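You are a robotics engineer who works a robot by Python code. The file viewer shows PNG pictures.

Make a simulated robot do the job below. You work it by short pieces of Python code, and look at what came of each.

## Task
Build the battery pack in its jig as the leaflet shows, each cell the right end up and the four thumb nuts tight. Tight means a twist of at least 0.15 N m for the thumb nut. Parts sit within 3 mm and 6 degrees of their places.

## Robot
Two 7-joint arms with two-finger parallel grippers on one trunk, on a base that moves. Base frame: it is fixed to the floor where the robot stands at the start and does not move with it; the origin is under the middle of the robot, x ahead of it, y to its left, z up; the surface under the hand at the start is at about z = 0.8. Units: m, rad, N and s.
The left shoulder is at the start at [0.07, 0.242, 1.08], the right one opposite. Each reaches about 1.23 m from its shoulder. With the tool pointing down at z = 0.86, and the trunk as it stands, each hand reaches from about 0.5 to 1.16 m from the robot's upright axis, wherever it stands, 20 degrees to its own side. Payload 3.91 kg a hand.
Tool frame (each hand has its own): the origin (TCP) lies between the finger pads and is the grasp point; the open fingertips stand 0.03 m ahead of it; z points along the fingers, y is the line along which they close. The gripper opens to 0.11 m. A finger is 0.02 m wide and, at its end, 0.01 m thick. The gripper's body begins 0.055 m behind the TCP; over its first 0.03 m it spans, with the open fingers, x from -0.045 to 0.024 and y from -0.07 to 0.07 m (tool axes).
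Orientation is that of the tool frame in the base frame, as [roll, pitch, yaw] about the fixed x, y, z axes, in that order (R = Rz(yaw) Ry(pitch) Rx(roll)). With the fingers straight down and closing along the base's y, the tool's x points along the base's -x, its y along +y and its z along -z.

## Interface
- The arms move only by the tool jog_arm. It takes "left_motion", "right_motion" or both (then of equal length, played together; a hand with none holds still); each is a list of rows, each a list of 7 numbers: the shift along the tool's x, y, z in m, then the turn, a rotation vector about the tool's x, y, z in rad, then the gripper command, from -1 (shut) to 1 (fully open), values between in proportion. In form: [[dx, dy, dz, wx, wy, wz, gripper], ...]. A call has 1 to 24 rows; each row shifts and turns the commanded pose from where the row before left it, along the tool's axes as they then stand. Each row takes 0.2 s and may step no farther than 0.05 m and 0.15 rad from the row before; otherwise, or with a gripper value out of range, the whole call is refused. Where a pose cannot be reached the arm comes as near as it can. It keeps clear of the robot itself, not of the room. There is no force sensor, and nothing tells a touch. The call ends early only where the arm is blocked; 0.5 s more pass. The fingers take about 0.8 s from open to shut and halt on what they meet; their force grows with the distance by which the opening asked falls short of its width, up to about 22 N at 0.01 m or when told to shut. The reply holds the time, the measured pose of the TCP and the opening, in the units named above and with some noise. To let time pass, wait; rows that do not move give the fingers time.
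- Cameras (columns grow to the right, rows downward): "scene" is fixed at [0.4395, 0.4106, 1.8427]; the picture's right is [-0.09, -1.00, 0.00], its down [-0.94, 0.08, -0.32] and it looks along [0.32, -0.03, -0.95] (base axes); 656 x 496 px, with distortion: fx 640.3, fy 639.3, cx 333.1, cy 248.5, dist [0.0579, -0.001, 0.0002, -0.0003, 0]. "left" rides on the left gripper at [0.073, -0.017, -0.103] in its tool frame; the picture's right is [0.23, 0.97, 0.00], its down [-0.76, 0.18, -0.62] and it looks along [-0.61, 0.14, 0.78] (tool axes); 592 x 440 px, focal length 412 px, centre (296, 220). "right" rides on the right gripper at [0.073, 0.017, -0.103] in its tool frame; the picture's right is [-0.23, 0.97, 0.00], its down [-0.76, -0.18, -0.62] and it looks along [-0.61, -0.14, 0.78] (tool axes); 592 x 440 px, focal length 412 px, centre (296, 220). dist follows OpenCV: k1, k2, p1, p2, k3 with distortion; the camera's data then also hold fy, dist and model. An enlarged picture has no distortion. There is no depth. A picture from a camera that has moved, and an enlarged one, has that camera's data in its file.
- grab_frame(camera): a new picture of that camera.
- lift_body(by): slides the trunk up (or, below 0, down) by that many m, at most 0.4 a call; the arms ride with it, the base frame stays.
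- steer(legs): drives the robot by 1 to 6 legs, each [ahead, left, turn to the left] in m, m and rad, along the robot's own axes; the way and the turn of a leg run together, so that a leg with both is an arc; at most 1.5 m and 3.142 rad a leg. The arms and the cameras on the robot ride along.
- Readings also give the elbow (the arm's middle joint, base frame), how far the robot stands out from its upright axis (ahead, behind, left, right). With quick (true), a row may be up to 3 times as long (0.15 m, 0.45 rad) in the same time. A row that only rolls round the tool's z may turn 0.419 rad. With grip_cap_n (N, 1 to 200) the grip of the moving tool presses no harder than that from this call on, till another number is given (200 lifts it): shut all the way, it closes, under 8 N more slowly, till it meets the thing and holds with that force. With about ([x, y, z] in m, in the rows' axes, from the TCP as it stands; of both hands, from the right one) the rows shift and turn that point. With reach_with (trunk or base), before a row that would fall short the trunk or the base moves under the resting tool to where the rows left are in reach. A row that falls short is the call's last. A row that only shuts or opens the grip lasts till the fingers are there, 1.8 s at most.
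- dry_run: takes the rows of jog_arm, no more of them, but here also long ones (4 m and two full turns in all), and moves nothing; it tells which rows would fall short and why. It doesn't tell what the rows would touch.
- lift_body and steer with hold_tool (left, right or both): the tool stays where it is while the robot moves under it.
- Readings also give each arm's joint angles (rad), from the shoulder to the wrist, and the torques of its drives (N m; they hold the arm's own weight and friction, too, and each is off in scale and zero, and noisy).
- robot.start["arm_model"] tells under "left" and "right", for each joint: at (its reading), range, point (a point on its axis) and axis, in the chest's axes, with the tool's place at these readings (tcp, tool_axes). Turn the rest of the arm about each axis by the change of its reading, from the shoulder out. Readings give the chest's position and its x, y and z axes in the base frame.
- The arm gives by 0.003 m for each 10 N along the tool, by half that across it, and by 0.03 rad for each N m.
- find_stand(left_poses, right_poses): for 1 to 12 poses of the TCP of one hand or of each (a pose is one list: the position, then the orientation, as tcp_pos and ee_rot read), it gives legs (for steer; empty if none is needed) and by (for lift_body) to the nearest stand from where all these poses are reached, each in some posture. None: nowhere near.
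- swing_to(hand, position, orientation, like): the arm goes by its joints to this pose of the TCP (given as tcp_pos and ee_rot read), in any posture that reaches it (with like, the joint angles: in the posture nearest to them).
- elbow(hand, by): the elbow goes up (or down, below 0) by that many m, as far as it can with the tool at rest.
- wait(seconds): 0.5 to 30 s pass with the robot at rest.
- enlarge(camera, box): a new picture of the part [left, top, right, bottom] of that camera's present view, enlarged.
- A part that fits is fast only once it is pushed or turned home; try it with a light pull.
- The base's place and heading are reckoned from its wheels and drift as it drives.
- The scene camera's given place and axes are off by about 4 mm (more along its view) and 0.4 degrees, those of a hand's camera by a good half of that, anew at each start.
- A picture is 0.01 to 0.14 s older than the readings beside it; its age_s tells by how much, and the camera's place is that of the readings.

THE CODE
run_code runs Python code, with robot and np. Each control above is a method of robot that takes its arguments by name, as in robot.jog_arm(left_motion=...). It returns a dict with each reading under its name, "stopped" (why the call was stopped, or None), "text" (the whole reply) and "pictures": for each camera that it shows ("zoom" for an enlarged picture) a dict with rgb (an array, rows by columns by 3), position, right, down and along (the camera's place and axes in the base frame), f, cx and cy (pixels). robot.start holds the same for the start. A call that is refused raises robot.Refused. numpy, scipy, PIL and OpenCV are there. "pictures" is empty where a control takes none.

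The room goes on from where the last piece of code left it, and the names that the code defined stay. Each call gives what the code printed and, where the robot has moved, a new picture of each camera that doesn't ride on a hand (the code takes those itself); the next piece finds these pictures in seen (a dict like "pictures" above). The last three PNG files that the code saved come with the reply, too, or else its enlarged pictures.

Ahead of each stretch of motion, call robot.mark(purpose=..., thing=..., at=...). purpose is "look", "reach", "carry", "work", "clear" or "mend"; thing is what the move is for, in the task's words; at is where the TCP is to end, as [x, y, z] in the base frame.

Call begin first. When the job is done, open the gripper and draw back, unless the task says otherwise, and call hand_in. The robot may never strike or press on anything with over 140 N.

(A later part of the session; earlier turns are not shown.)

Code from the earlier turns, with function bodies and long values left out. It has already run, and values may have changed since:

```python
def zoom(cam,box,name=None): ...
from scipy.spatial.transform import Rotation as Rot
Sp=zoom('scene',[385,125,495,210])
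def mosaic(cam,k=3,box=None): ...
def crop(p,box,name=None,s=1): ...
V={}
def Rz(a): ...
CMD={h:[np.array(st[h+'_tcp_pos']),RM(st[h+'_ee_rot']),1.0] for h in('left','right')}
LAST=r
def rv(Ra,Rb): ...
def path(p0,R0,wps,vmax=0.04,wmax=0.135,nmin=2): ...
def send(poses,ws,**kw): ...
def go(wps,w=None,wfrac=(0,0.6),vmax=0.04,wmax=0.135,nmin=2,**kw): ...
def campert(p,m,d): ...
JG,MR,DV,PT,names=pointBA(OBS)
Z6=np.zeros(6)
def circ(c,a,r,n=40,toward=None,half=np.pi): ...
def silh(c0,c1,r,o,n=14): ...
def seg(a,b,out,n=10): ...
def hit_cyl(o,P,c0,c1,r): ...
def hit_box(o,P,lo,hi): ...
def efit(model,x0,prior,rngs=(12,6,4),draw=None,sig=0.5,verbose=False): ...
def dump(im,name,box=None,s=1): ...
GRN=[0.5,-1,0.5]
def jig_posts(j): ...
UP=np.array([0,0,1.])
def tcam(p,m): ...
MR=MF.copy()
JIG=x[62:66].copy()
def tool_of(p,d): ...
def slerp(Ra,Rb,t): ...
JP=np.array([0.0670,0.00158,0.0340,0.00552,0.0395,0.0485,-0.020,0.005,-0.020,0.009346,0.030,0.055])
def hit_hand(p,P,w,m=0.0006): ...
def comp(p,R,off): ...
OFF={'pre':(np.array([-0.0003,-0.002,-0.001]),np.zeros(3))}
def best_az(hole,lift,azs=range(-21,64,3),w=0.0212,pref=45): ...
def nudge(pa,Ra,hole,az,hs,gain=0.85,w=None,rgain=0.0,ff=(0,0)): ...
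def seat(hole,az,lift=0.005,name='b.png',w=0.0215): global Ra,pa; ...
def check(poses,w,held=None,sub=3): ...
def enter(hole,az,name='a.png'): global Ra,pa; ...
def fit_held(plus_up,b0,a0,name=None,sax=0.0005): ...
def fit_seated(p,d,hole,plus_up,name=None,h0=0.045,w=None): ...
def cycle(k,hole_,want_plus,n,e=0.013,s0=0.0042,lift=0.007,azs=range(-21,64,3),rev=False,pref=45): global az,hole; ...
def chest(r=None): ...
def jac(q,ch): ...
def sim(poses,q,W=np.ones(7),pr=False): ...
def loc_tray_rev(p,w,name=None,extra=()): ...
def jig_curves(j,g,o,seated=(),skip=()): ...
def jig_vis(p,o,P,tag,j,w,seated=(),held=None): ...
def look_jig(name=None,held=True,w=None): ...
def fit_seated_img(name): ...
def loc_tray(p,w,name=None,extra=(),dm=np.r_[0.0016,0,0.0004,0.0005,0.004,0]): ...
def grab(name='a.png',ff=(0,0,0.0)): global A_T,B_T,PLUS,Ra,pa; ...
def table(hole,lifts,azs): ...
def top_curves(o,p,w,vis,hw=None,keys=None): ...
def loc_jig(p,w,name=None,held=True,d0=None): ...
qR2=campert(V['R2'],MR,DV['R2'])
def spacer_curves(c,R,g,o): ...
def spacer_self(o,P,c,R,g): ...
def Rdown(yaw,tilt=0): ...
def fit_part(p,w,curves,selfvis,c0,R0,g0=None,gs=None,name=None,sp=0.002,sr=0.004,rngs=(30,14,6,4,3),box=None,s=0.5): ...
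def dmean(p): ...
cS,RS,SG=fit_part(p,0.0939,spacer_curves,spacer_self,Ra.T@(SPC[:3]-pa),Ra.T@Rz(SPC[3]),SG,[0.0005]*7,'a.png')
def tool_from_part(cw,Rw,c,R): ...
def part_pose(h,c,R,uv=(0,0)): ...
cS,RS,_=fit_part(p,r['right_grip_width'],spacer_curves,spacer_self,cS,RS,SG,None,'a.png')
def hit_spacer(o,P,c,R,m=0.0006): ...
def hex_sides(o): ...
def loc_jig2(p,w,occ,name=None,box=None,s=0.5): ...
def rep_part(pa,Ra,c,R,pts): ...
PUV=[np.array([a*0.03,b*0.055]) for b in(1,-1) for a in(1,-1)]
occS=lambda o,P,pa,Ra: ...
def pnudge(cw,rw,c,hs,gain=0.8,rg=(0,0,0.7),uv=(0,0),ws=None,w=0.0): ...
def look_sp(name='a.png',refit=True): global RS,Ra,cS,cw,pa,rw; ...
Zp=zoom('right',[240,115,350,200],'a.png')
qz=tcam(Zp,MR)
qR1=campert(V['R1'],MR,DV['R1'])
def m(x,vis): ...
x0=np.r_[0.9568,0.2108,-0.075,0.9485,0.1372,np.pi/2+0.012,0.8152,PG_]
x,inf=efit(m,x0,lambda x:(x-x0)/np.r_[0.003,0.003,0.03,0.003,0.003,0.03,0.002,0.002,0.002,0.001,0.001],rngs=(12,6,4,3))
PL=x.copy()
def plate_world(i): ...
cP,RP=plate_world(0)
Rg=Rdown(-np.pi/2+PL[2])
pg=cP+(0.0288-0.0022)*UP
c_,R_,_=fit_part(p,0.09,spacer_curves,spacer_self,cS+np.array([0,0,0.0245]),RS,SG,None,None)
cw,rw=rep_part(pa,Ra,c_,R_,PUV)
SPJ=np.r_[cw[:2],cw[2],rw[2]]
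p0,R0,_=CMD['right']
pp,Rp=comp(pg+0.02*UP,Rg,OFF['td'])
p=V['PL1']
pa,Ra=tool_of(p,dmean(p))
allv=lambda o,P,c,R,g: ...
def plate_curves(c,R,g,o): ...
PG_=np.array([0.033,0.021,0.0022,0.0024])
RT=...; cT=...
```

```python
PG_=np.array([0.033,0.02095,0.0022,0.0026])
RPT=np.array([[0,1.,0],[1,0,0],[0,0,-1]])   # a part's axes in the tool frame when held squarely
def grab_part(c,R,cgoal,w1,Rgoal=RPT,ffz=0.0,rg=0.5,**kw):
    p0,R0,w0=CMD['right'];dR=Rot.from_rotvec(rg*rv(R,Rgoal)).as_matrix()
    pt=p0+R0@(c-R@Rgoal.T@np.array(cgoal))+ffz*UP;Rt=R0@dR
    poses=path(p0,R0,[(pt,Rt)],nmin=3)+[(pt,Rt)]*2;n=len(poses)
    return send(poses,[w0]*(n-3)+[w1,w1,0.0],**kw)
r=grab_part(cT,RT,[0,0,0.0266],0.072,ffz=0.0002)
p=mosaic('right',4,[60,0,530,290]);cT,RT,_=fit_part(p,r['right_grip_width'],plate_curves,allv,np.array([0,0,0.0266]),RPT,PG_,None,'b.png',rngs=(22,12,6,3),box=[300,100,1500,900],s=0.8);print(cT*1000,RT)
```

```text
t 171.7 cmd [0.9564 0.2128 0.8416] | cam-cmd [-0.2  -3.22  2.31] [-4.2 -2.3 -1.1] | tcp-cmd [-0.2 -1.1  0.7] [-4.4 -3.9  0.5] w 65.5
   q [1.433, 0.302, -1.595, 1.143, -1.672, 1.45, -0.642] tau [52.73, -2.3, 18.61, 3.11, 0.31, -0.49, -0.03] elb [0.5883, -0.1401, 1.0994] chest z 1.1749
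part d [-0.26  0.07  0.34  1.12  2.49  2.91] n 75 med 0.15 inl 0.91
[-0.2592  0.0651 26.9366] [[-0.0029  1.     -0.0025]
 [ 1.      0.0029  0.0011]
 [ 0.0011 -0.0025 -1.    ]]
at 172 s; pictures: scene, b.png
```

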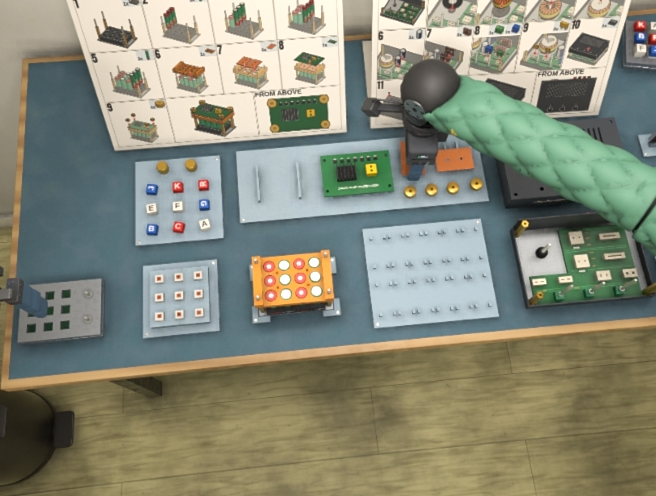

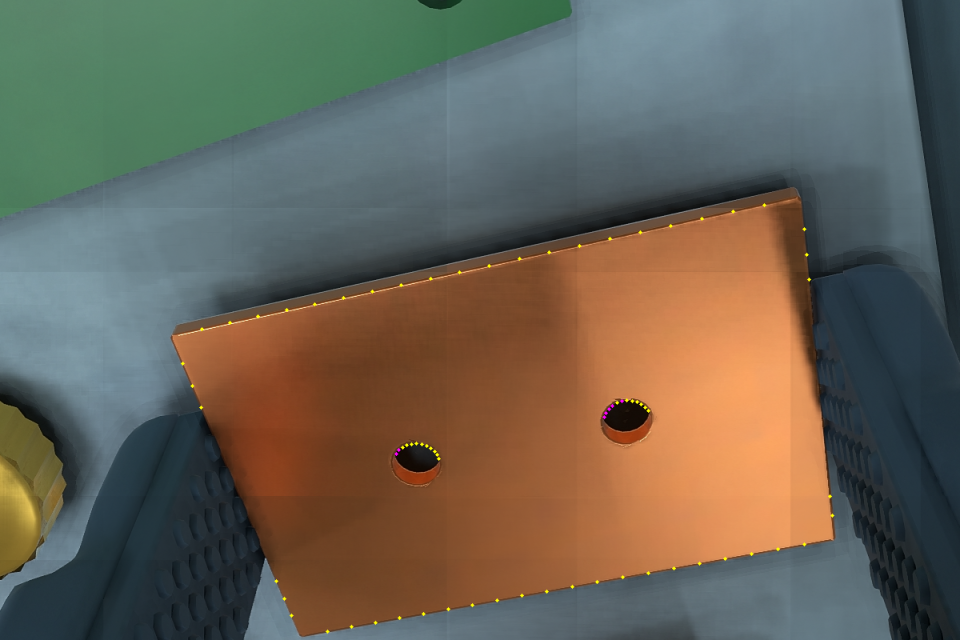

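```python
def spacer_world():
    Rj=Rz(JIG[3]);return JIG[:3]+Rj@np.array([SPJ[0],SPJ[1],SPJ[2]]),Rj@Rz(SPJ[3])
PLACED=[]   # boxes (centre, R, lo, hi) that hide things
def loc_top(p,w,occ,name=None,box=None,s=0.6,extra=None):
    dm=dmean(p);c,R=spacer_world()
    def m(d,vis):
        q=campert(p,MR,d);o=q['position'];out=[];pa,Ra=tool_of(p,d);cur=[]
        for i,(cu,ch) in enumerate(spacer_curves(c,R,SG,o0)):
            if len(cu[0])==16: continue
            cur.append((cu,[1,0.6,0] if i<12 else None,1))
        for k,pc in jig_posts(JIG).items(): cur.append((circ(pc+JP[0]*UP,UP,JP[1],16),None,0))
        if extra: cur+=extra(o0)
        for cu,ch,lvl in cur:
            v=None
            if vis:
                P=cu[0];v=~hit_hand(p,P,w)&~occ(o,P,pa,Ra)
                if lvl==1: v&=spacer_self(o,P,c,R,SG)
                if lvl>=1:
                    for pc in jig_posts(JIG).values(): v&=~hit_cyl(o,P,pc+0.05*UP,pc+0.068*UP,0.0033)
                if lvl==1:
                    for bc,bR,lo,hi in PLACED: v&=~hit_box(bR.T@(o-bc),(P-bc)@bR,lo,hi)
            out.append((p,q,cu,ch,v))
        return out
    o0=campert(p,MR,dm)['position']
    d,inf=efit(m,dm,lambda d:(d-dm)/np.r_[[0.0015]*3,[0.001]*3],rngs=(26,14,6,4,3))
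    print('loc top d',np.round(d*1000,2),'n',inf['n'],'med %.2f inl %.2f'%(inf['med'],inf['inl']))
    if name: dump(inf['ims'][0],name,box,s)
    loc_top.d=d;loc_top.im=inf['ims'][0]
    return tool_of(p,d)
def occ_box(c,R,lo,hi):
    def f(o,P,pa,Ra):
        bc=pa+Ra@c;bR=Ra@R;return hit_box(bR.T@(o-bc),(P-bc)@bR,lo,hi)
    return f
PLO=np.array([-0.0338,-0.0218,-0.0005]);PHI=np.array([0.0338,0.0218,0.003])
def look_pl(v,name='a.png',refit=True):
    global pa,Ra,cT,RT,cw,rw
    p=mosaic('right',4,[60,0,530,290]);look_pl.p=p;w=LAST['right_grip_width']
    if refit: cT,RT,_=fit_part(p,w,plate_curves2,allv,cT,RT,PG_,None,None,rngs=(8,5,3),sp=0.0005,sr=0.002)
    pa,Ra=loc_top(p,w,occ_box(cT,RT,PLO,PHI),name,[200,0,1700,1100]);cw,rw=rep_part(pa,Ra,cT,RT,[])
    print('   vs pins',np.round((cw[:2]-pin_uv(v))*1000,2),'yaw',round((rw[2]-SPJ[3])*1000,1))
def plate_curves2(c,R,g,o): return [(cu,None) for cu,ch in plate_curves(c,R,g,o)]
def pin_uv(v): return SPJ[:2]+np.array([-SPJ[3]*v,v])
def carry_part(c,R,uv,h,hi=0.083,mid=None):
    p0,R0,_=CMD['right'];pt,Rt=comp(*part_pose(h,c,R,uv),OFF['td']);top=pt+(hi-h)*UP;d=top-p0;d[2]=0;L=np.linalg.norm(d);d/=L
    pm=p0+d*L*0.35;pm[2]=top[2]+0.002
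    wps=[(p0+0.025*UP,R0),(pm,slerp(R0,Rt,0.45)),(top-0.008*d,Rt),(pt,Rt)]
    ps=path(p0,R0,wps,vmax=0.038);print([np.round((p+Rr@c)*1000).astype(int).tolist() for p,Rr in ps]);return ps
ps=carry_part(cT,RT,pin_uv(0.024),0.0565)
robot.mark(purpose='carry',thing='first copper plate',at=[float(v) for v in part_pose(0.047,cT,RT,pin_uv(0.024))[0]])
r=send(ps,[0.0]*len(ps));look_pl(0.024)
```

```text
[[956, 213, 829], [952, 217, 858], [935, 237, 883], [914, 260, 900], [892, 285, 911], [868, 312, 914], [844, 339, 914], [821, 366, 913], [797, 392, 913], [773, 419, 913], [749, 446, 912], [735, 462, 899], [733, 464, 885]]
t 174.8 cmd [0.7328 0.4647 0.9121] | cam-cmd [-0.24 -3.    1.57] [ 2.7 -3.1  0.5] | tcp-cmd [-0.2 -0.9  1.3] [ 2.6 -5.5 -0.5] w 65.5
   q [1.485, 0.099, -1.587, 1.515, -1.67, 1.536, -0.171] tau [46.98, -5.53, 19.71, 3.6, 0.26, -0.58, -0.07] elb [0.6072, -0.0296, 1.1272] chest z 1.176
part d [-0.09 -0.03  0.19  3.41  0.18  1.01] n 75 med 0.38 inl 0.81
loc top d [ 0.46  0.11 -0.67  2.59 -0.04  0.24] n 191 med 0.08 inl 0.97
part in jig mm [ 0.51 23.21 56.33] rot mrad [ 3.5 -0.8  1.7] | holes off [] | offset [ 0.24 -2.63  0.71]
   vs pins [ 0.52 -0.84] yaw 5.1
at 175 s; pictures: scene, a.png
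```

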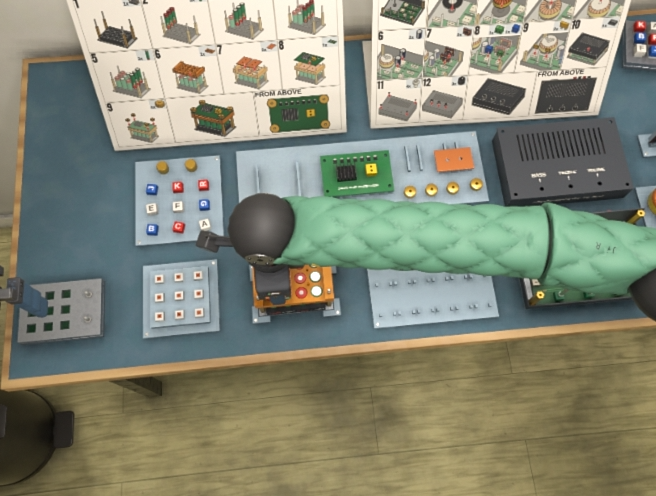

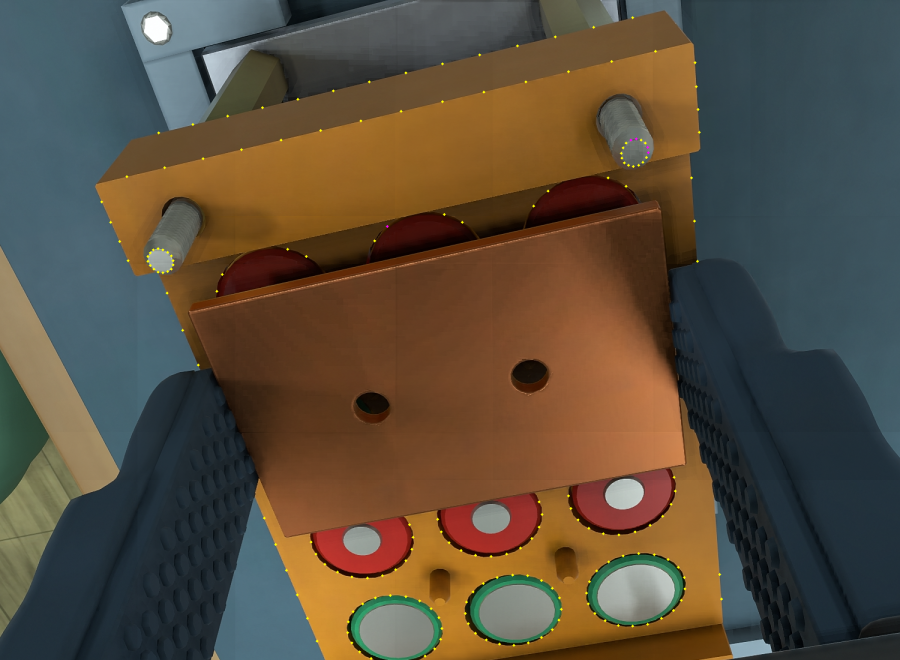

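```python
cT,RT=np.array([-0.00026,0.00006,0.02695]),np.array([[-0.0029,1,-0.0025],[1,0.0029,0.0011],[0.0011,-0.0025,-1]]);RT=Rot.from_matrix(RT@np.eye(3)).as_matrix()
cw,rw=rep_part(pa,Ra,cT,RT,[])
r=pnudge(cw,rw,cT,[0.0545,0.052,0.0495],gain=0.8,rg=(0,0,0),uv=pin_uv(0.024));look_pl(0.024,refit=False)
c_,R_,_=fit_part(look_pl.p,0.0655,plate_curves2,allv,cT,RT,PG_,None,None,rngs=(8,5,3),sp=0.0005,sr=0.002)
```

```text
part in jig mm [ 0.53 23.3  56.5 ] rot mrad [ 3.3 -4.2  2.8] | holes off [] | offset [ 0.24 -2.63  0.71]
t 175.7 cmd [0.7323 0.4653 0.9051] | cam-cmd [-1.22 -1.67  0.49] [-1.2 -1.6 -1.7] | tcp-cmd [ 0.5 -1.1 -0.1] [-0.5 -2.5 -1.5] w 65.5
   q [1.478, 0.096, -1.593, 1.511, -1.676, 1.532, -0.168] tau [46.29, -3.79, 21.3, 3.01, 0.53, -0.46, -0.15] elb [0.6069, -0.027, 1.127] chest z 1.176
loc top d [ 0.98  0.    0.9   2.33 -0.03 -0.35] n 163 med 0.16 inl 0.99
part in jig mm [-0.44 25.01 50.  ] rot mrad [-0.9 -2.6 -0. ] | holes off [] | offset [-0.26 -1.42  1.21]
   vs pins [-0.43  0.95] yaw 3.3
part d [-0.05 -0.02  0.06  4.41  0.23  1.07] n 75 med 0.39 inl 0.89
at 176 s; pictures: scene, a.png
```

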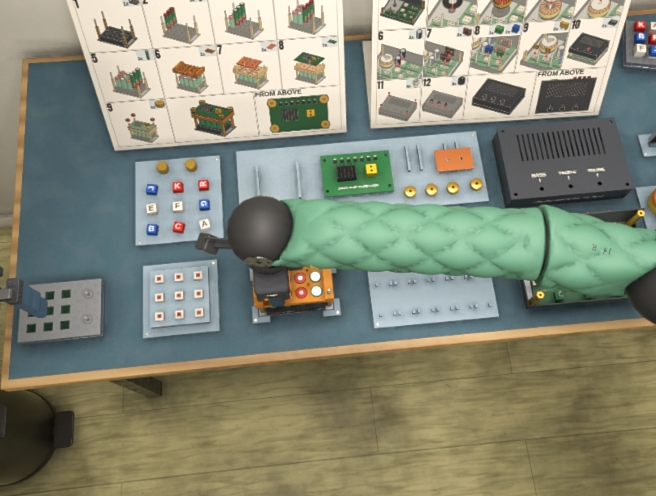

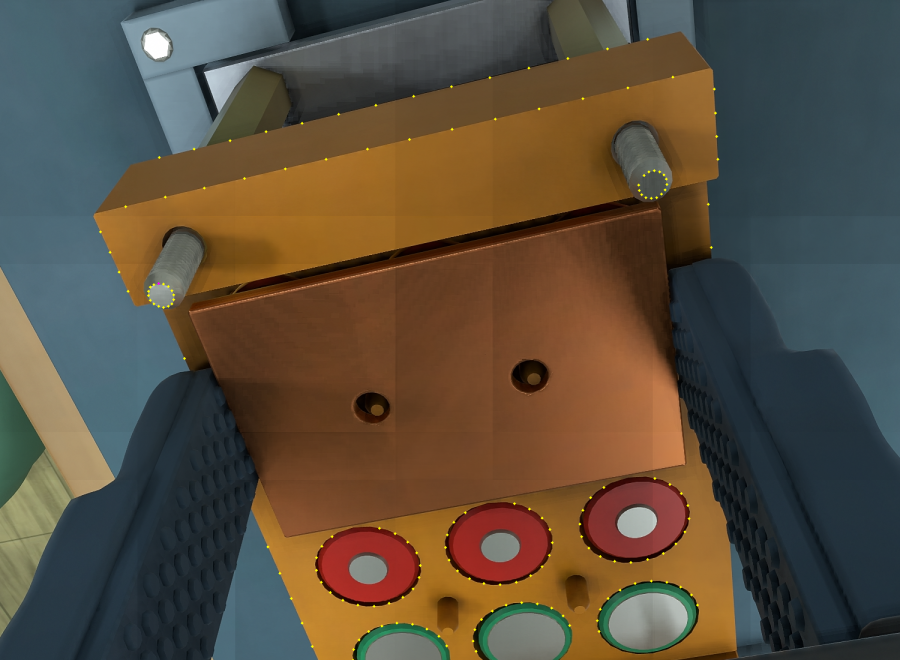

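```python
r=pnudge(cw,rw,cT,[0.0485,0.0472,0.0472],gain=0.45,rg=(0,0,0),uv=pin_uv(0.024),ws=[0,0,0.073])
def check_plate(v,name='a.png'):
    global pa,Ra
    p=mosaic('right',4,[60,0,530,290]);w=LAST['right_grip_width'];Rj=Rz(JIG[3]);cwd=JIG[:3]+Rj@np.r_[pin_uv(v),0.045]
    PLACED.append((cwd,Rj,PLO-[0.001,0.001,0],PHI+[0.001,0.001,0.001]))
    pa,Ra=loc_top(p,w,lambda o,P,pa,Ra:np.zeros(len(P),bool))
    c_,R_,_=fit_part(p,w,plate_curves2,allv,Ra.T@(cwd-pa),Ra.T@Rj,PG_,None,name,rngs=(14,8,5,3),sp=0.002,sr=0.004,box=[200,0,1700,1100],s=0.6)
    cw,rw=rep_part(pa,Ra,c_,R_,[]);print('   vs pins',np.round((cw[:2]-pin_uv(v))*1000,2))
check_plate(0.024)
```

```text
t 176.6 cmd [0.7325 0.4648 0.9023] | cam-cmd [-0.73 -1.3   0.4 ] [-3.7  0.6 -1.7] | tcp-cmd [-0.1 -0.   1.2] [-0.5 -0.5 -1.5] w 72.8
   q [1.477, 0.094, -1.595, 1.508, -1.676, 1.531, -0.169] tau [45.1, -3.36, 19.31, 3.22, 0.02, -0.48, 0.04] elb [0.6056, -0.0267, 1.1228] chest z 1.176
loc top d [ 0.3  -0.77  0.39  4.37 -0.96 -0.97] n 167 med 0.13 inl 0.89
part d [ 0.15 -0.49  0.31 14.72  0.49  3.35] n 89 med 0.32 inl 0.91
part in jig mm [-0.5  24.21 44.69] rot mrad [ 0.5 14.7 -3.4] | holes off [] | offset [-0.4  -1.6   0.45]
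   vs pins [-0.49  0.15]
at 177 s; pictures: scene, a.png
```

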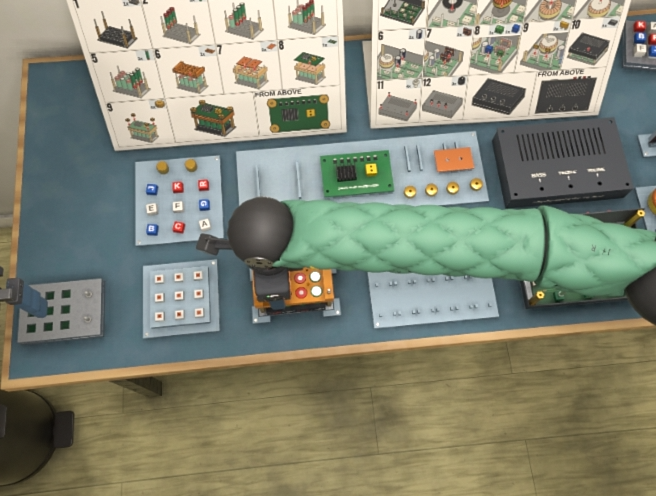

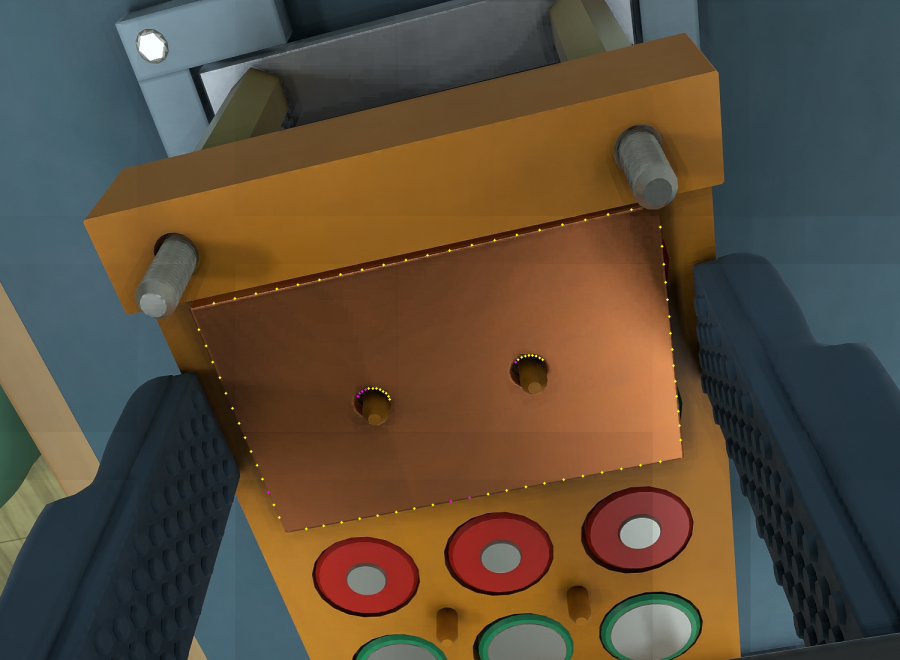

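```python
cP,RP=plate_world(1);Rg=Rdown(-np.pi/2+PL[5]);pg=cP+0.0266*UP
robot.mark(purpose='reach',thing='second copper plate',at=[float(v) for v in pg])
p0,R0,_=CMD['right'];pp,Rp=comp(pg+0.02*UP,Rg,OFF['td'])
wps=[(p0+0.036*UP,R0),(np.array([0.84,0.31,0.945]),slerp(R0,Rp,0.5)),(pp+0.028*UP,slerp(R0,Rp,0.97)),(pp,Rp)]
ps=path(p0,R0,wps);print([np.round(p*1000).astype(int).tolist() for p,R in ps]);print(sim(ps,LAST['right_joint angles'])[-1])
r=go(wps,w=0.077,wfrac=(0.3,0.6))
V['PL2']=mosaic('right',4,[60,0,530,290]);p=V['PL2'];pa,Ra=tool_of(p,dmean(p))
cT,RT,_=fit_part(p,0.076,plate_curves,allv,Ra.T@(cP-pa),Ra.T@RP,PG_,None,'b.png',s=0.6);print(cT*1000,RT)
```

```text
[[733, 465, 918], [738, 457, 941], [756, 432, 943], [774, 406, 944], [792, 381, 944], [810, 355, 945], [828, 328, 945], [847, 300, 945], [868, 267, 942], [889, 235, 937], [909, 202, 929], [929, 170, 919], [946, 144, 902], [950, 138, 876], [950, 138, 860]]
(array([ 1.4576,  0.4214, -1.6057,  1.2286, -1.6425,  1.4591, -2.3544]), array([ 0.5729, -0.1982,  1.1185]), array([0.9415, 0.1353, 1.0599]))
t 180.1 cmd [0.9497 0.1382 0.8604] | cam-cmd [-0.65 -3.58  2.52] [-1.5 -7.5 -6.6] | tcp-cmd [-0.8 -1.6  2.8] [-0.4 -7.1 -5.2] w 77.0
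   q [1.459, 0.428, -1.604, 1.243, -1.655, 1.452, -2.34] tau [50.94, -1.93, 17.38, 1.81, 0.33, -0.12, 0.01] elb [0.5704, -0.2022, 1.1211] chest z 1.176
part d [ 3.56 -0.25 -2.24  1.33 -5.58  1.57] n 92 med 0.19 inl 1.00
[ 2.7591  1.4598 46.1095] [[ 0.0026  1.      0.0021]
 [ 1.     -0.0026 -0.0023]
 [-0.0023  0.0021 -1.    ]]
at 180 s; pictures: scene, b.png
```

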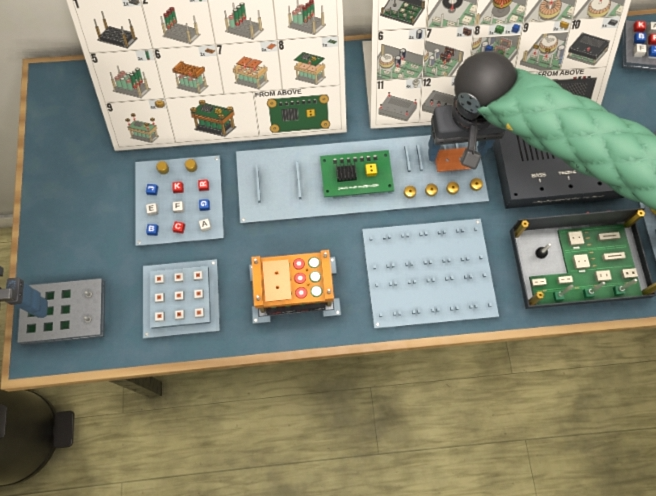

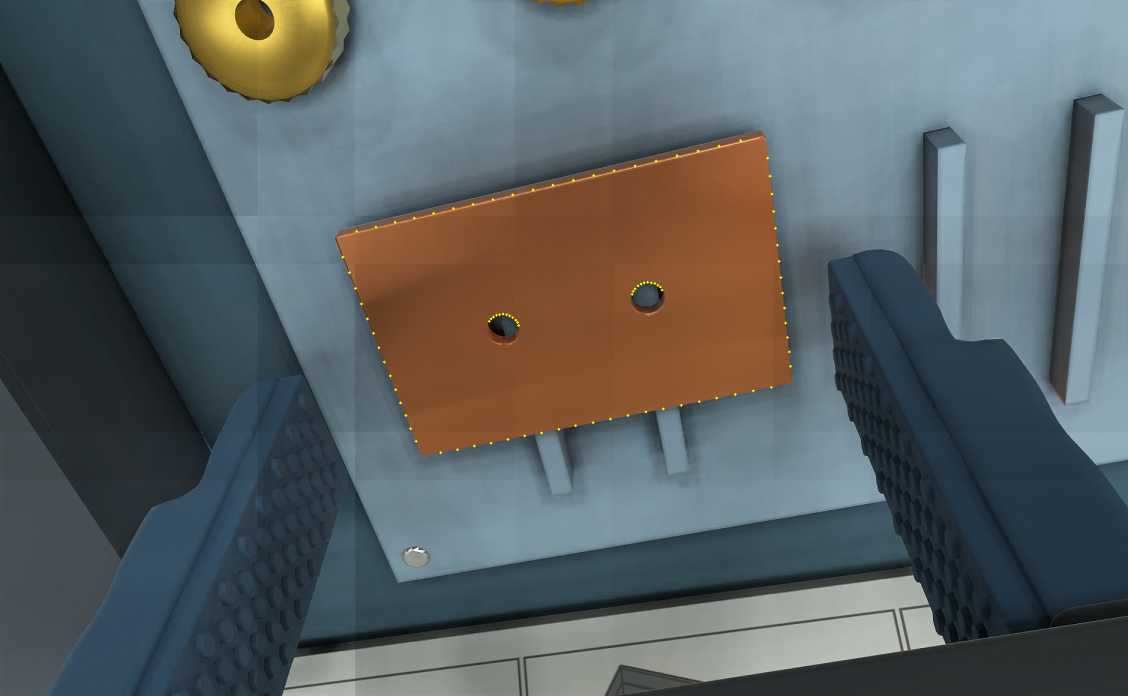

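```python
r=grab_part(cT,RT,[0,0,0.0266],0.072,ffz=0.0)
p=mosaic('right',4,[60,0,530,290]);cT,RT,_=fit_part(p,r['right_grip_width'],plate_curves,allv,np.array([0,0,0.0266]),RPT,PG_,None,'b.png',rngs=(22,12,6,3),box=[300,100,1500,900],s=0.6);print(cT*1000,RT)
assert abs(r['right_grip_width']-0.0655)<0.001 and cT[2]<0.0283
OFF['td']=(np.array([-0.0002,-0.002,0.0008]),np.array([0.001,-0.001,-0.001]))
ps=carry_part(cT,RT,pin_uv(-0.024),0.056)
robot.mark(purpose='carry',thing='second copper plate',at=[float(v) for v in part_pose(0.047,cT,RT,pin_uv(-0.024))[0]])
r=send(ps,[0.0]*len(ps));look_pl(-0.024,refit=False)
c_,R_,_=fit_part(look_pl.p,0.0655,plate_curves2,allv,cT,RT,PG_,None,None,rngs=(8,5,3),sp=0.0005,sr=0.002)
```

```text
t 181.8 cmd [0.9469 0.1395 0.8408] | cam-cmd [-0.09 -1.84  1.05] [-0.5 -0.4  1.6] | tcp-cmd [-0.4 -1.6  1.6] [-1.7 -1.   0.5] w 65.5
   q [1.438, 0.422, -1.609, 1.236, -1.662, 1.435, -2.347] tau [52.12, -0.26, 17.25, 2.37, 0.14, -0.62, -0.07] elb [0.5708, -0.1999, 1.1084] chest z 1.1759
part d [ 0.31  0.09 -0.38 -8.69 -5.47 -0.38] n 74 med 0.17 inl 1.00
[ 0.3133  0.0923 26.2221] [[ 0.0004  1.      0.0055]
 [ 1.     -0.0004 -0.0087]
 [-0.0087  0.0055 -0.9999]]
[[947, 140, 829], [943, 144, 859], [931, 160, 881], [918, 177, 894], [905, 194, 903], [891, 212, 910], [877, 230, 913], [861, 251, 914], [844, 273, 913], [827, 295, 913], [809, 318, 913], [790, 343, 913], [770, 369, 913], [748, 397, 912], [735, 414, 899], [733, 417, 885]]
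t 185.5 cmd [0.7333 0.4161 0.9108] | cam-cmd [ 0.28 -1.55  0.01] [-1.2 -4.   0.6] | tcp-cmd [-0.  -1.5  0.4] [-0.4 -5.1 -0.2] w 65.5
   q [1.477, 0.187, -1.58, 1.588, -1.667, 1.536, -0.182] tau [47.33, -4.71, 18.86, 3.26, 0.23, -0.26, -0.27] elb [0.603, -0.0771, 1.1257] chest z 1.1775
loc top d [ 0.07 -2.41 -0.08  2.56  2.65 -0.85] n 82 med 0.35 inl 0.89
part in jig mm [  0.03 -25.63  54.98] rot mrad [ 0.3 -0.4  0.8] | holes off [] | offset [ 0.01 -3.69 -0.22]
   vs pins [ 0.21 -1.69] yaw 4.1
part d [-0.33 -0.12  0.58  4.62  2.43  0.54] n 74 med 0.52 inl 0.89
at 185 s; pictures: scene, b.png, a.png
```

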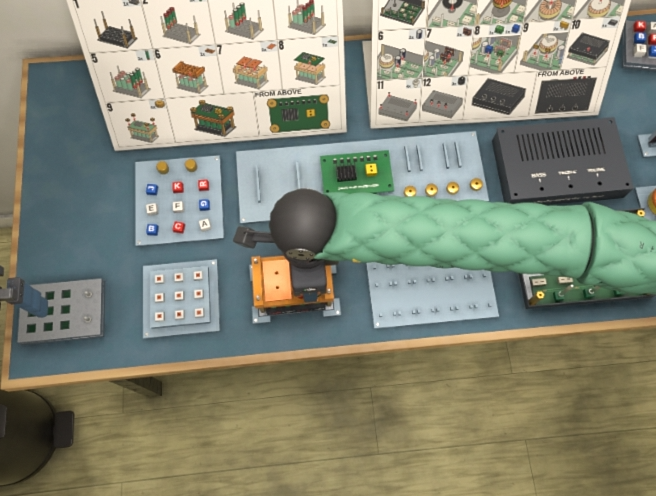

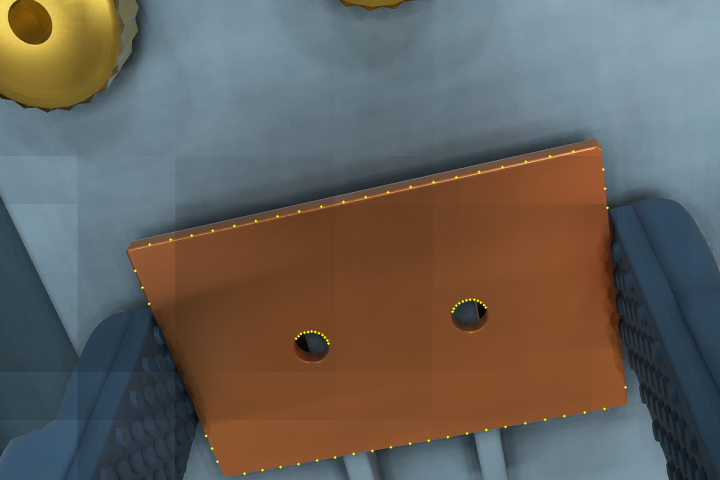

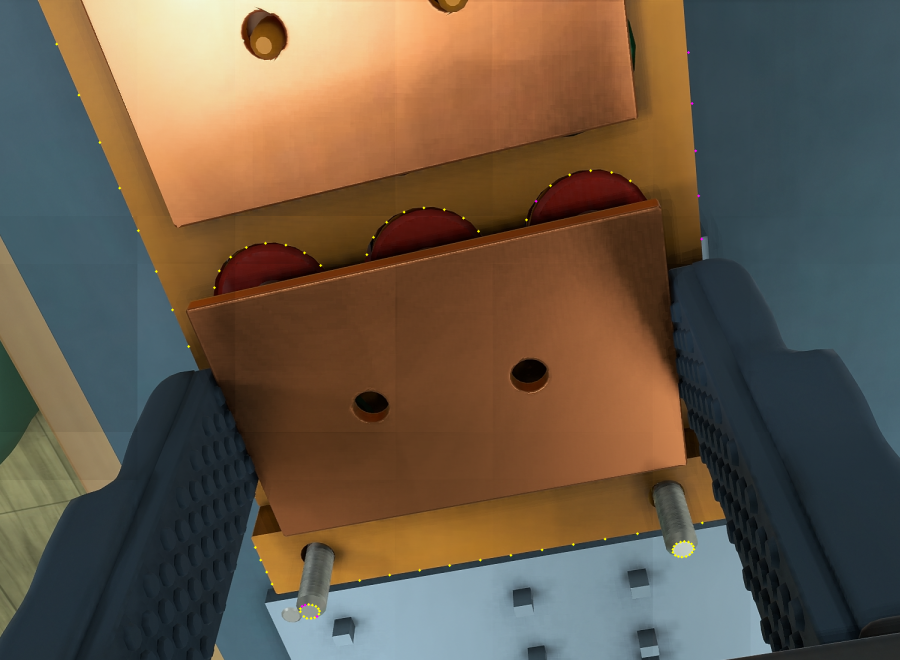

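```python
cT=np.array([0.00015,0.00003,0.0265]);RT=RPT.copy();cw,rw=rep_part(pa,Ra,cT,RT,[])
r=pnudge(cw,rw,cT,[0.0538,0.0528],gain=0.45,rg=(0,0,0),uv=pin_uv(-0.024));look_pl(-0.024,refit=False)
```

```text
part in jig mm [ -0.03 -25.79  54.7 ] rot mrad [5.8 8.3 0.4] | holes off [] | offset [ 0.01 -3.69 -0.22]
t 186.1 cmd [0.7333 0.4169 0.9089] | cam-cmd [-0.25 -2.06  1.23] [-0.9 -1.9  0.9] | tcp-cmd [ 0.8 -2.4  0.2] [ 0.6 -3.1  0.8] w 65.5
   q [1.475, 0.187, -1.581, 1.588, -1.669, 1.534, -0.182] tau [46.77, -3.62, 21.29, 5.02, 0.19, -0.35, -0.14] elb [0.6051, -0.0767, 1.1223] chest z 1.1775
loc top d [ 0.85 -1.76 -0.82  4.68  2.61 -1.5 ] n 79 med 0.34 inl 0.80
part in jig mm [  0.06 -24.52  53.13] rot mrad [ 8.2 10.4 -0. ] | holes off [] | offset [ 0.22 -3.31  0.11]
   vs pins [ 0.24 -0.57] yaw 3.3
at 186 s; pictures: scene, a.png
```

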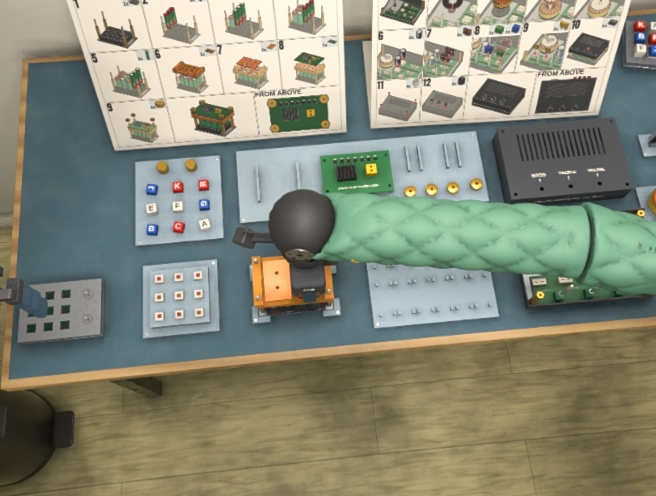

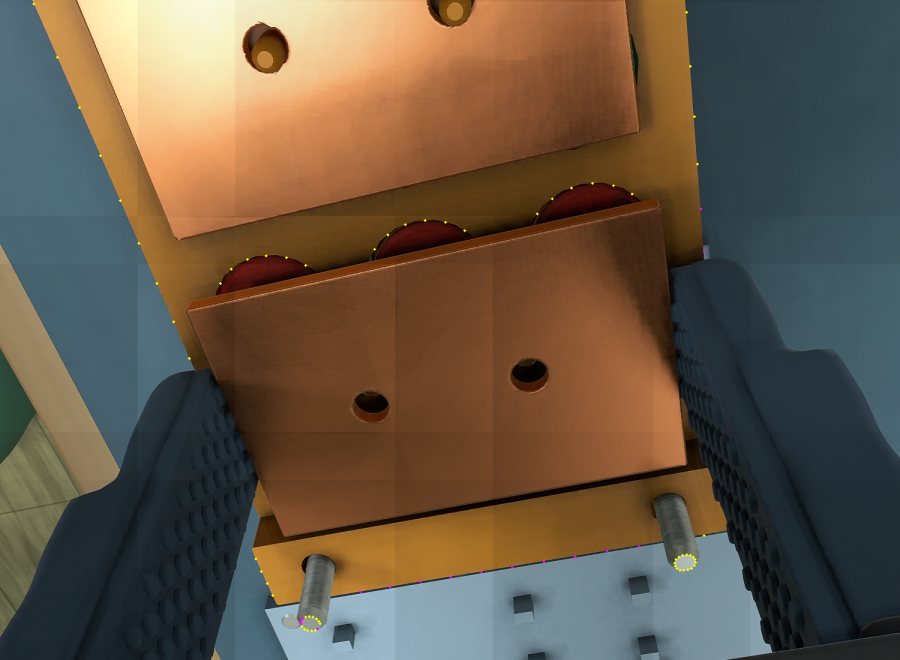

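```python
r=pnudge(cw,rw,cT,[0.0515,0.049],gain=0.4,rg=(0,0,0),uv=pin_uv(-0.024));look_pl(-0.024,refit=False)
```

```text
t 186.8 cmd [0.7332 0.4172 0.9047] | cam-cmd [ 0.64 -2.07 -0.04] [ 0.1 -3.1  0.5] | tcp-cmd [ 0.2 -2.   1.2] [ 1.6 -2.1  2.8] w 65.5
   q [1.471, 0.185, -1.583, 1.585, -1.67, 1.531, -0.183] tau [46.68, -3.68, 19.24, 3.57, 0.32, -0.64, -0.06] elb [0.6035, -0.0708, 1.1221] chest z 1.1775
loc top d [ 0.04 -1.11  0.64  3.01  3.04 -0.93] n 71 med 0.47 inl 0.86
part in jig mm [  0.07 -23.85  49.32] rot mrad [7.6 9.6 0.2] | holes off [] | offset [ 0.3  -2.86  0.44]
   vs pins [0.25 0.09] yaw 3.6
at 187 s; pictures: scene, a.png
```

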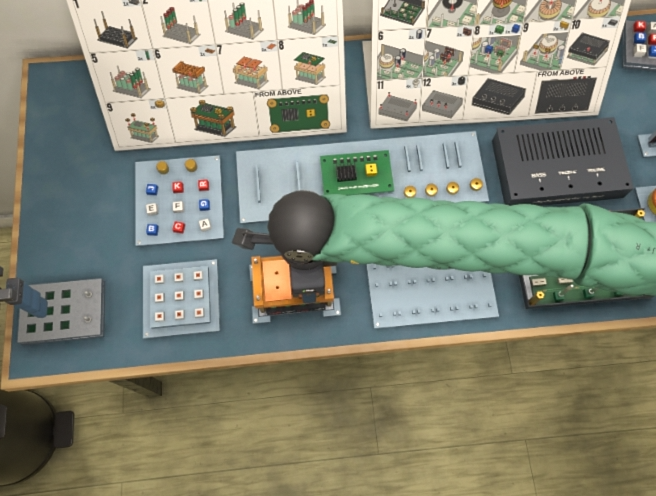

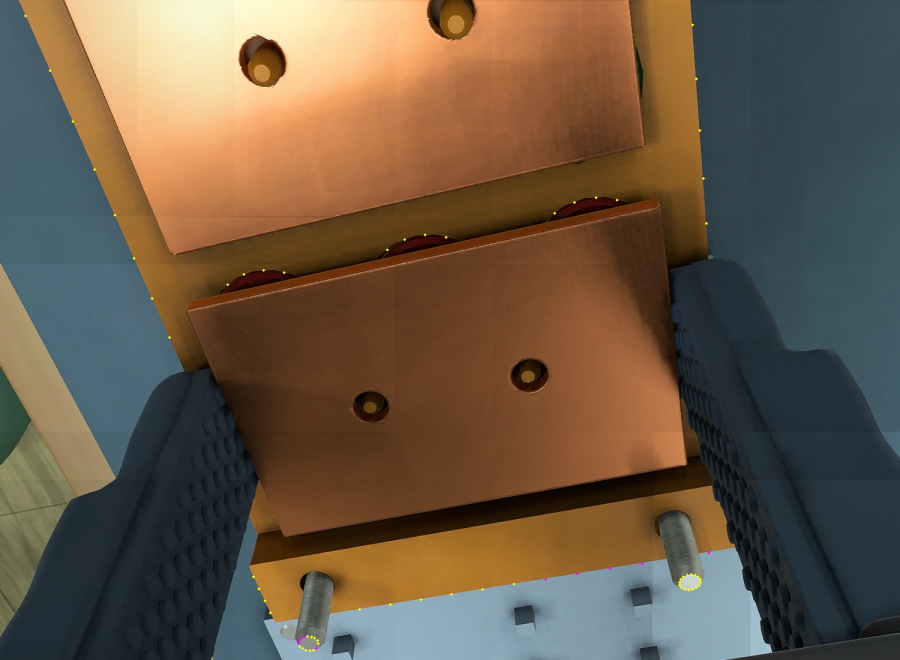

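```python
r=pnudge(cw,rw,cT,[0.0478,0.0475],gain=0.0,rg=(0,0,0),uv=pin_uv(-0.024),ws=[0,0.073])
check_plate(-0.024)
BG=np.array([0.040,0.062,0.002,0.00295])
def board_curves(c,R,g,o):
    W=lambda u,v,h:c+R@np.array([u,v,h]);n=R[:,2];out=[];ol=R.T@(o-c)
    for a in(1,-1):
        for b in(1,-1):
            hc=W(a*0.03,b*0.055,g[2]);out.append((circ(hc,n,g[3],14,o-hc,1.3),[-0.5,1,-0.5]))
        h=0 if ol[0]*a>g[0] else g[2];out.append((seg(W(a*g[0],-0.06,h),W(a*g[0],0.06,h),R@[a,0,-0.3],30),GRN))
        h=0 if ol[1]*a>g[1] else g[2];out.append((seg(W(-0.038,a*g[1],h),W(0.038,a*g[1],h),R@[0,a,-0.3],20),GRN))
    return out
def m(x,vis):
    out=[]
    for p,q,w in[(V['R1'],qR1,0.11),(V['R2'],qR2,0.0232)]:
        for cu,ch in board_curves(x[:3],Rz(x[3]),x[4:],q['position']): out.append((p,q,cu,ch,~hit_hand(p,cu[0],w) if vis else None))
    return out
x0=np.r_[0.9355,0.3138,0.818,0.011,BG];x,inf=efit(m,x0,lambda x:(x-x0)/np.r_[0.003,0.003,0.002,0.02,0.001,0.001,0.0005,0.0005],rngs=(10,6,4,3));print(x*1000,inf['n'],inf['med'],inf['inl']);BRD=x.copy()
```

```text
t 187.5 cmd [0.7332 0.4172 0.9029] | cam-cmd [ 1.21 -2.54 -0.4 ] [-1.5 -2.6  0.7] | tcp-cmd [ 0.3 -2.2  0.3] [-1.4 -3.1  0.8] w 72.6
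   q [1.47, 0.183, -1.585, 1.583, -1.672, 1.531, -0.183] tau [47.08, -4.27, 18.55, 2.16, 0.19, -0.51, -0.22] elb [0.6047, -0.0754, 1.123] chest z 1.1775
loc top d [-0.68 -0.08  0.58  2.75  2.18 -1.03] n 64 med 0.18 inl 0.80
part d [0.59 0.12 0.28 6.71 5.76 1.54] n 92 med 0.30 inl 0.96
part in jig mm [ -0.06 -23.36  44.73] rot mrad [ 5.7  6.7 -1.6] | holes off [] | offset [ 0.24 -2.32  0.02]
   vs pins [0.12 0.59]
[936.1799 313.7523 816.2384   9.8714  40.3673  62.3938   3.1043   2.9009] 219 0.20817874200136233 0.8767123287671232
at 188 s; pictures: scene, a.png
```

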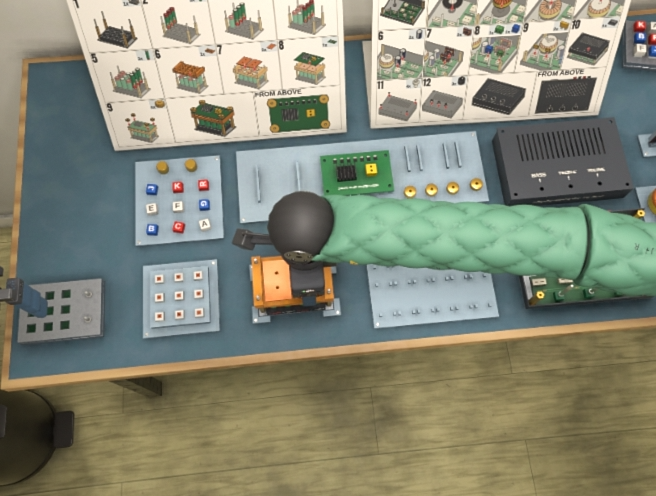

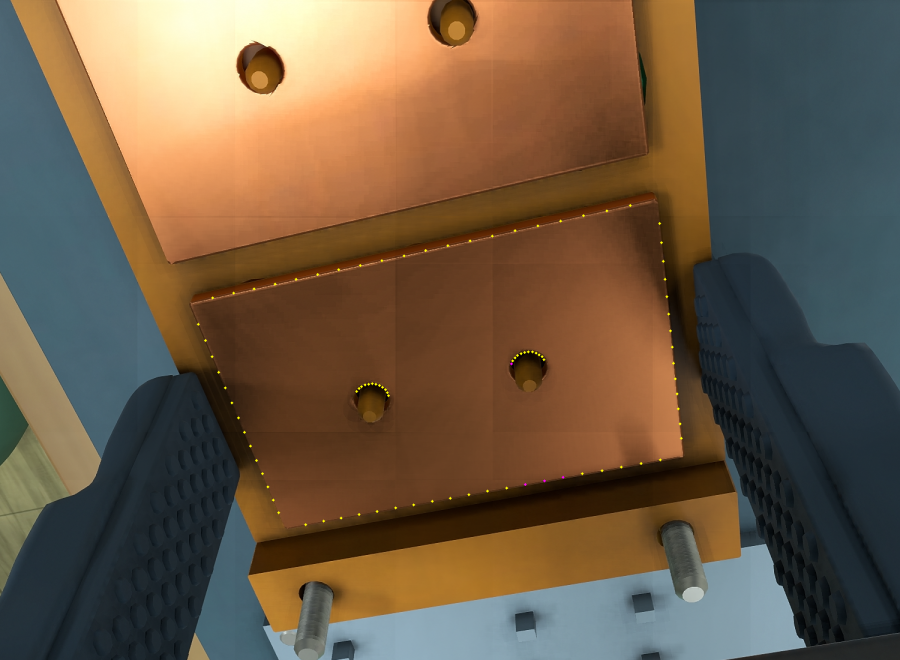

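```python
BG=np.array([0.040,0.062,0.0024,0.00295]);cB=np.r_[BRD[:2],0.8172];RB=Rz(BRD[3])
Rg=Rdown(-np.pi/2+BRD[3]);pg=cB+RB@np.array([0,0.020,0.0255])
robot.mark(purpose='reach',thing='green protection board',at=[float(v) for v in pg])
p0,R0,_=CMD['right'];pp,Rp=comp(pg+0.022*UP,Rg,OFF['td'])
wps=[(p0+0.034*UP,R0),(np.array([0.84,0.375,0.938]),slerp(R0,Rp,0.5)),(pp+0.028*UP,Rp),(pp,Rp)]
r=go(wps,w=0.092,wfrac=(0.15,0.5))
p=mosaic('right',4,[30,0,560,290]);V['B1']=p;pa,Ra=tool_of(p,dmean(p))
cT,RT,BG=fit_part(p,0.092,board_curves,allv,Ra.T@(cB-pa),Ra.T@RB,BG,[0.00002,0.0003,0.0004,0.0002],'b.png',s=0.55);print(cT*1000,RT)
```

```text
t 189.7 cmd [0.9362 0.3358 0.8639] | cam-cmd [-1.57 -2.15  1.81] [-1.6 -5.7  3.2] | tcp-cmd [-1.6 -1.3  1.2] [ 0.  -3.6  3.3] w 91.7
   q [1.45, 0.141, -1.587, 1.087, -1.672, 1.477, -0.635] tau [52.35, -3.56, 16.94, 4.36, 0.21, -0.54, -0.02] elb [0.6043, -0.0523, 1.1098] chest z 1.1756
part d [-0.23 -3.03 -1.05 -1.67 -0.02 -0.48] n 133 med 0.06 inl 1.00
 geom [40.   61.51  2.25  2.95]
[-20.6246  -1.7109  47.5728] [[-0.0042  1.      0.0004]
 [ 1.      0.0042  0.001 ]
 [ 0.001   0.0004 -1.    ]]
at 190 s; pictures: scene, b.png
```

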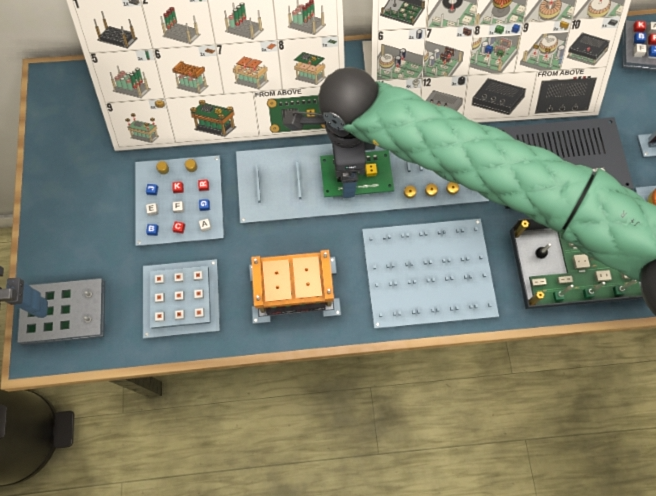

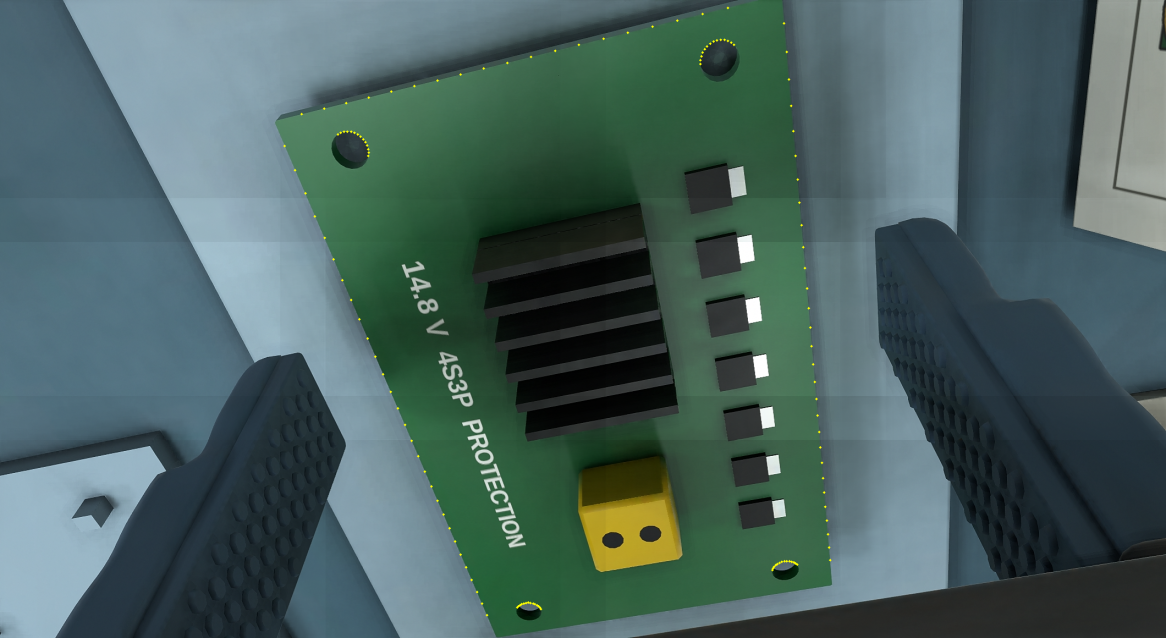

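```python
def board_curves(c,R,g,o):
    W=lambda u,v,h:c+R@np.array([u,v,h]);n=R[:,2];out=[]
    for a in(1,-1):
        for b in(1,-1):
            hc=W(a*0.03,b*0.055,g[2]);out.append((circ(hc,n,g[3],14,o-hc,1.3),[-0.5,1,-0.5]))
        out.append((seg(W(a*g[0],-0.06,g[2]),W(a*g[0],0.06,g[2]),R@[a,0,0],30),GRN))
        out.append((seg(W(-0.038,a*g[1],g[2]),W(0.038,a*g[1],g[2]),R@[0,a,0],20),GRN))
    return out
BG=np.array([0.040,0.062,0.003,0.00295])
cT,RT,_=fit_part(p,0.092,board_curves,allv,cT+[0,0,0.00075],RT,BG,None,None,rngs=(6,3));print(cT*1000)
r=grab_part(cT,RT,[-0.020,0,0.0258],0.086,ffz=0.0)
p=mosaic('right',4,[30,0,560,290]);cT,RT,_=fit_part(p,r['right_grip_width'],board_curves,allv,np.array([-0.02,0,0.0258]),RPT,BG,None,'b.png',rngs=(22,12,6,3),s=0.4);print(cT*1000,RT)
assert abs(r['right_grip_width']-0.0795)<0.001 and cT[2]<0.0283
OFF['td']=(np.array([0.0,-0.0025,0.0006]),np.array([0.001,-0.001,0.0]))
p0,R0,_=CMD['right'];pt,Rt=comp(*part_pose(0.0725,cT,RT),OFF['td'])
wps=[(p0+0.03*UP,R0),(np.array([0.88,0.365,pt[2]+0.012]),slerp(R0,Rt,0.4)),(pt+[0.010,-0.006,0.012],Rt),(pt,Rt)]
ps=path(p0,R0,wps,vmax=0.036);print([np.round((p+R@cT)*1000).astype(int).tolist() for p,R in ps])
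robot.mark(purpose='carry',thing='green protection board',at=[float(v) for v in part_pose(0.053,cT,RT)[0]])
r=send(ps,[0.0]*len(ps))
BLO=np.array([-0.0407,-0.0627,-0.0005]);BHI=np.array([0.0407,0.0627,0.0036])
def look_b(name='a.png',refit=True):
    global pa,Ra,cT,RT,cw,rw
    p=mosaic('right',4,[30,0,560,290]);look_b.p=p;w=LAST['right_grip_width']
    if refit: cT,RT,_=fit_part(p,w,board_curves,allv,cT,RT,BG,None,None,rngs=(10,5,3),sp=0.001,sr=0.003)
    pa,Ra=loc_top(p,w,occ_box(cT,RT,BLO,BHI),name,[300,0,1800,1100]);cw,rw=rep_part(pa,Ra,cT,RT,PUV)
p=mosaic('right',4,[30,0,560,290]);crop(p,[0,0,3000,3000],'a.png',0.55)
```

```text
part d [-0.01 -0.    0.01 -0.11 -0.12 -0.03] n 133 med 0.06 inl 1.00
[-20.634   -1.7125  48.3371]
t 191.3 cmd [0.9346 0.3351 0.8414] | cam-cmd [-0.6  -2.41  0.66] [-6.  -2.8 -4.4] | tcp-cmd [-0.1 -1.   0.3] [-3.7 -1.1 -3.6] w 79.5
   q [1.429, 0.136, -1.597, 1.075, -1.682, 1.459, -0.63] tau [53.53, -4.08, 17.2, 3.18, 0.15, -0.33, 0.08] elb [0.6007, -0.0508, 1.1004] chest z 1.1756
part d [ 0.24  0.17 -1.22  0.69  0.65 -4.86] n 82 med 0.08 inl 1.00
[-19.7583   0.1651  24.5804] [[ 0.0049  1.     -0.0007]
 [ 1.     -0.0049  0.0007]
 [ 0.0007 -0.0007 -1.    ]]
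[[935, 315, 831], [932, 317, 862], [914, 326, 891], [888, 341, 912], [857, 359, 913], [827, 379, 913], [797, 400, 913], [767, 420, 913], [741, 436, 912], [733, 441, 901]]
t 193.8 cmd [0.7327 0.4608 0.9258] | cam-cmd [-0.94 -3.17  1.06] [-3.7 -1.9 -1.5] | tcp-cmd [-0.4 -0.8 -0.2] [-3.4  0.1  0.3] w 79.5
   q [1.494, 0.106, -1.573, 1.524, -1.656, 1.555, -0.159] tau [46.17, -4.11, 20.52, 3.88, 0.47, -0.47, -0.15] elb [0.606, -0.0346, 1.1361] chest z 1.1757
at 194 s; pictures: scene, b.png, a.png
```

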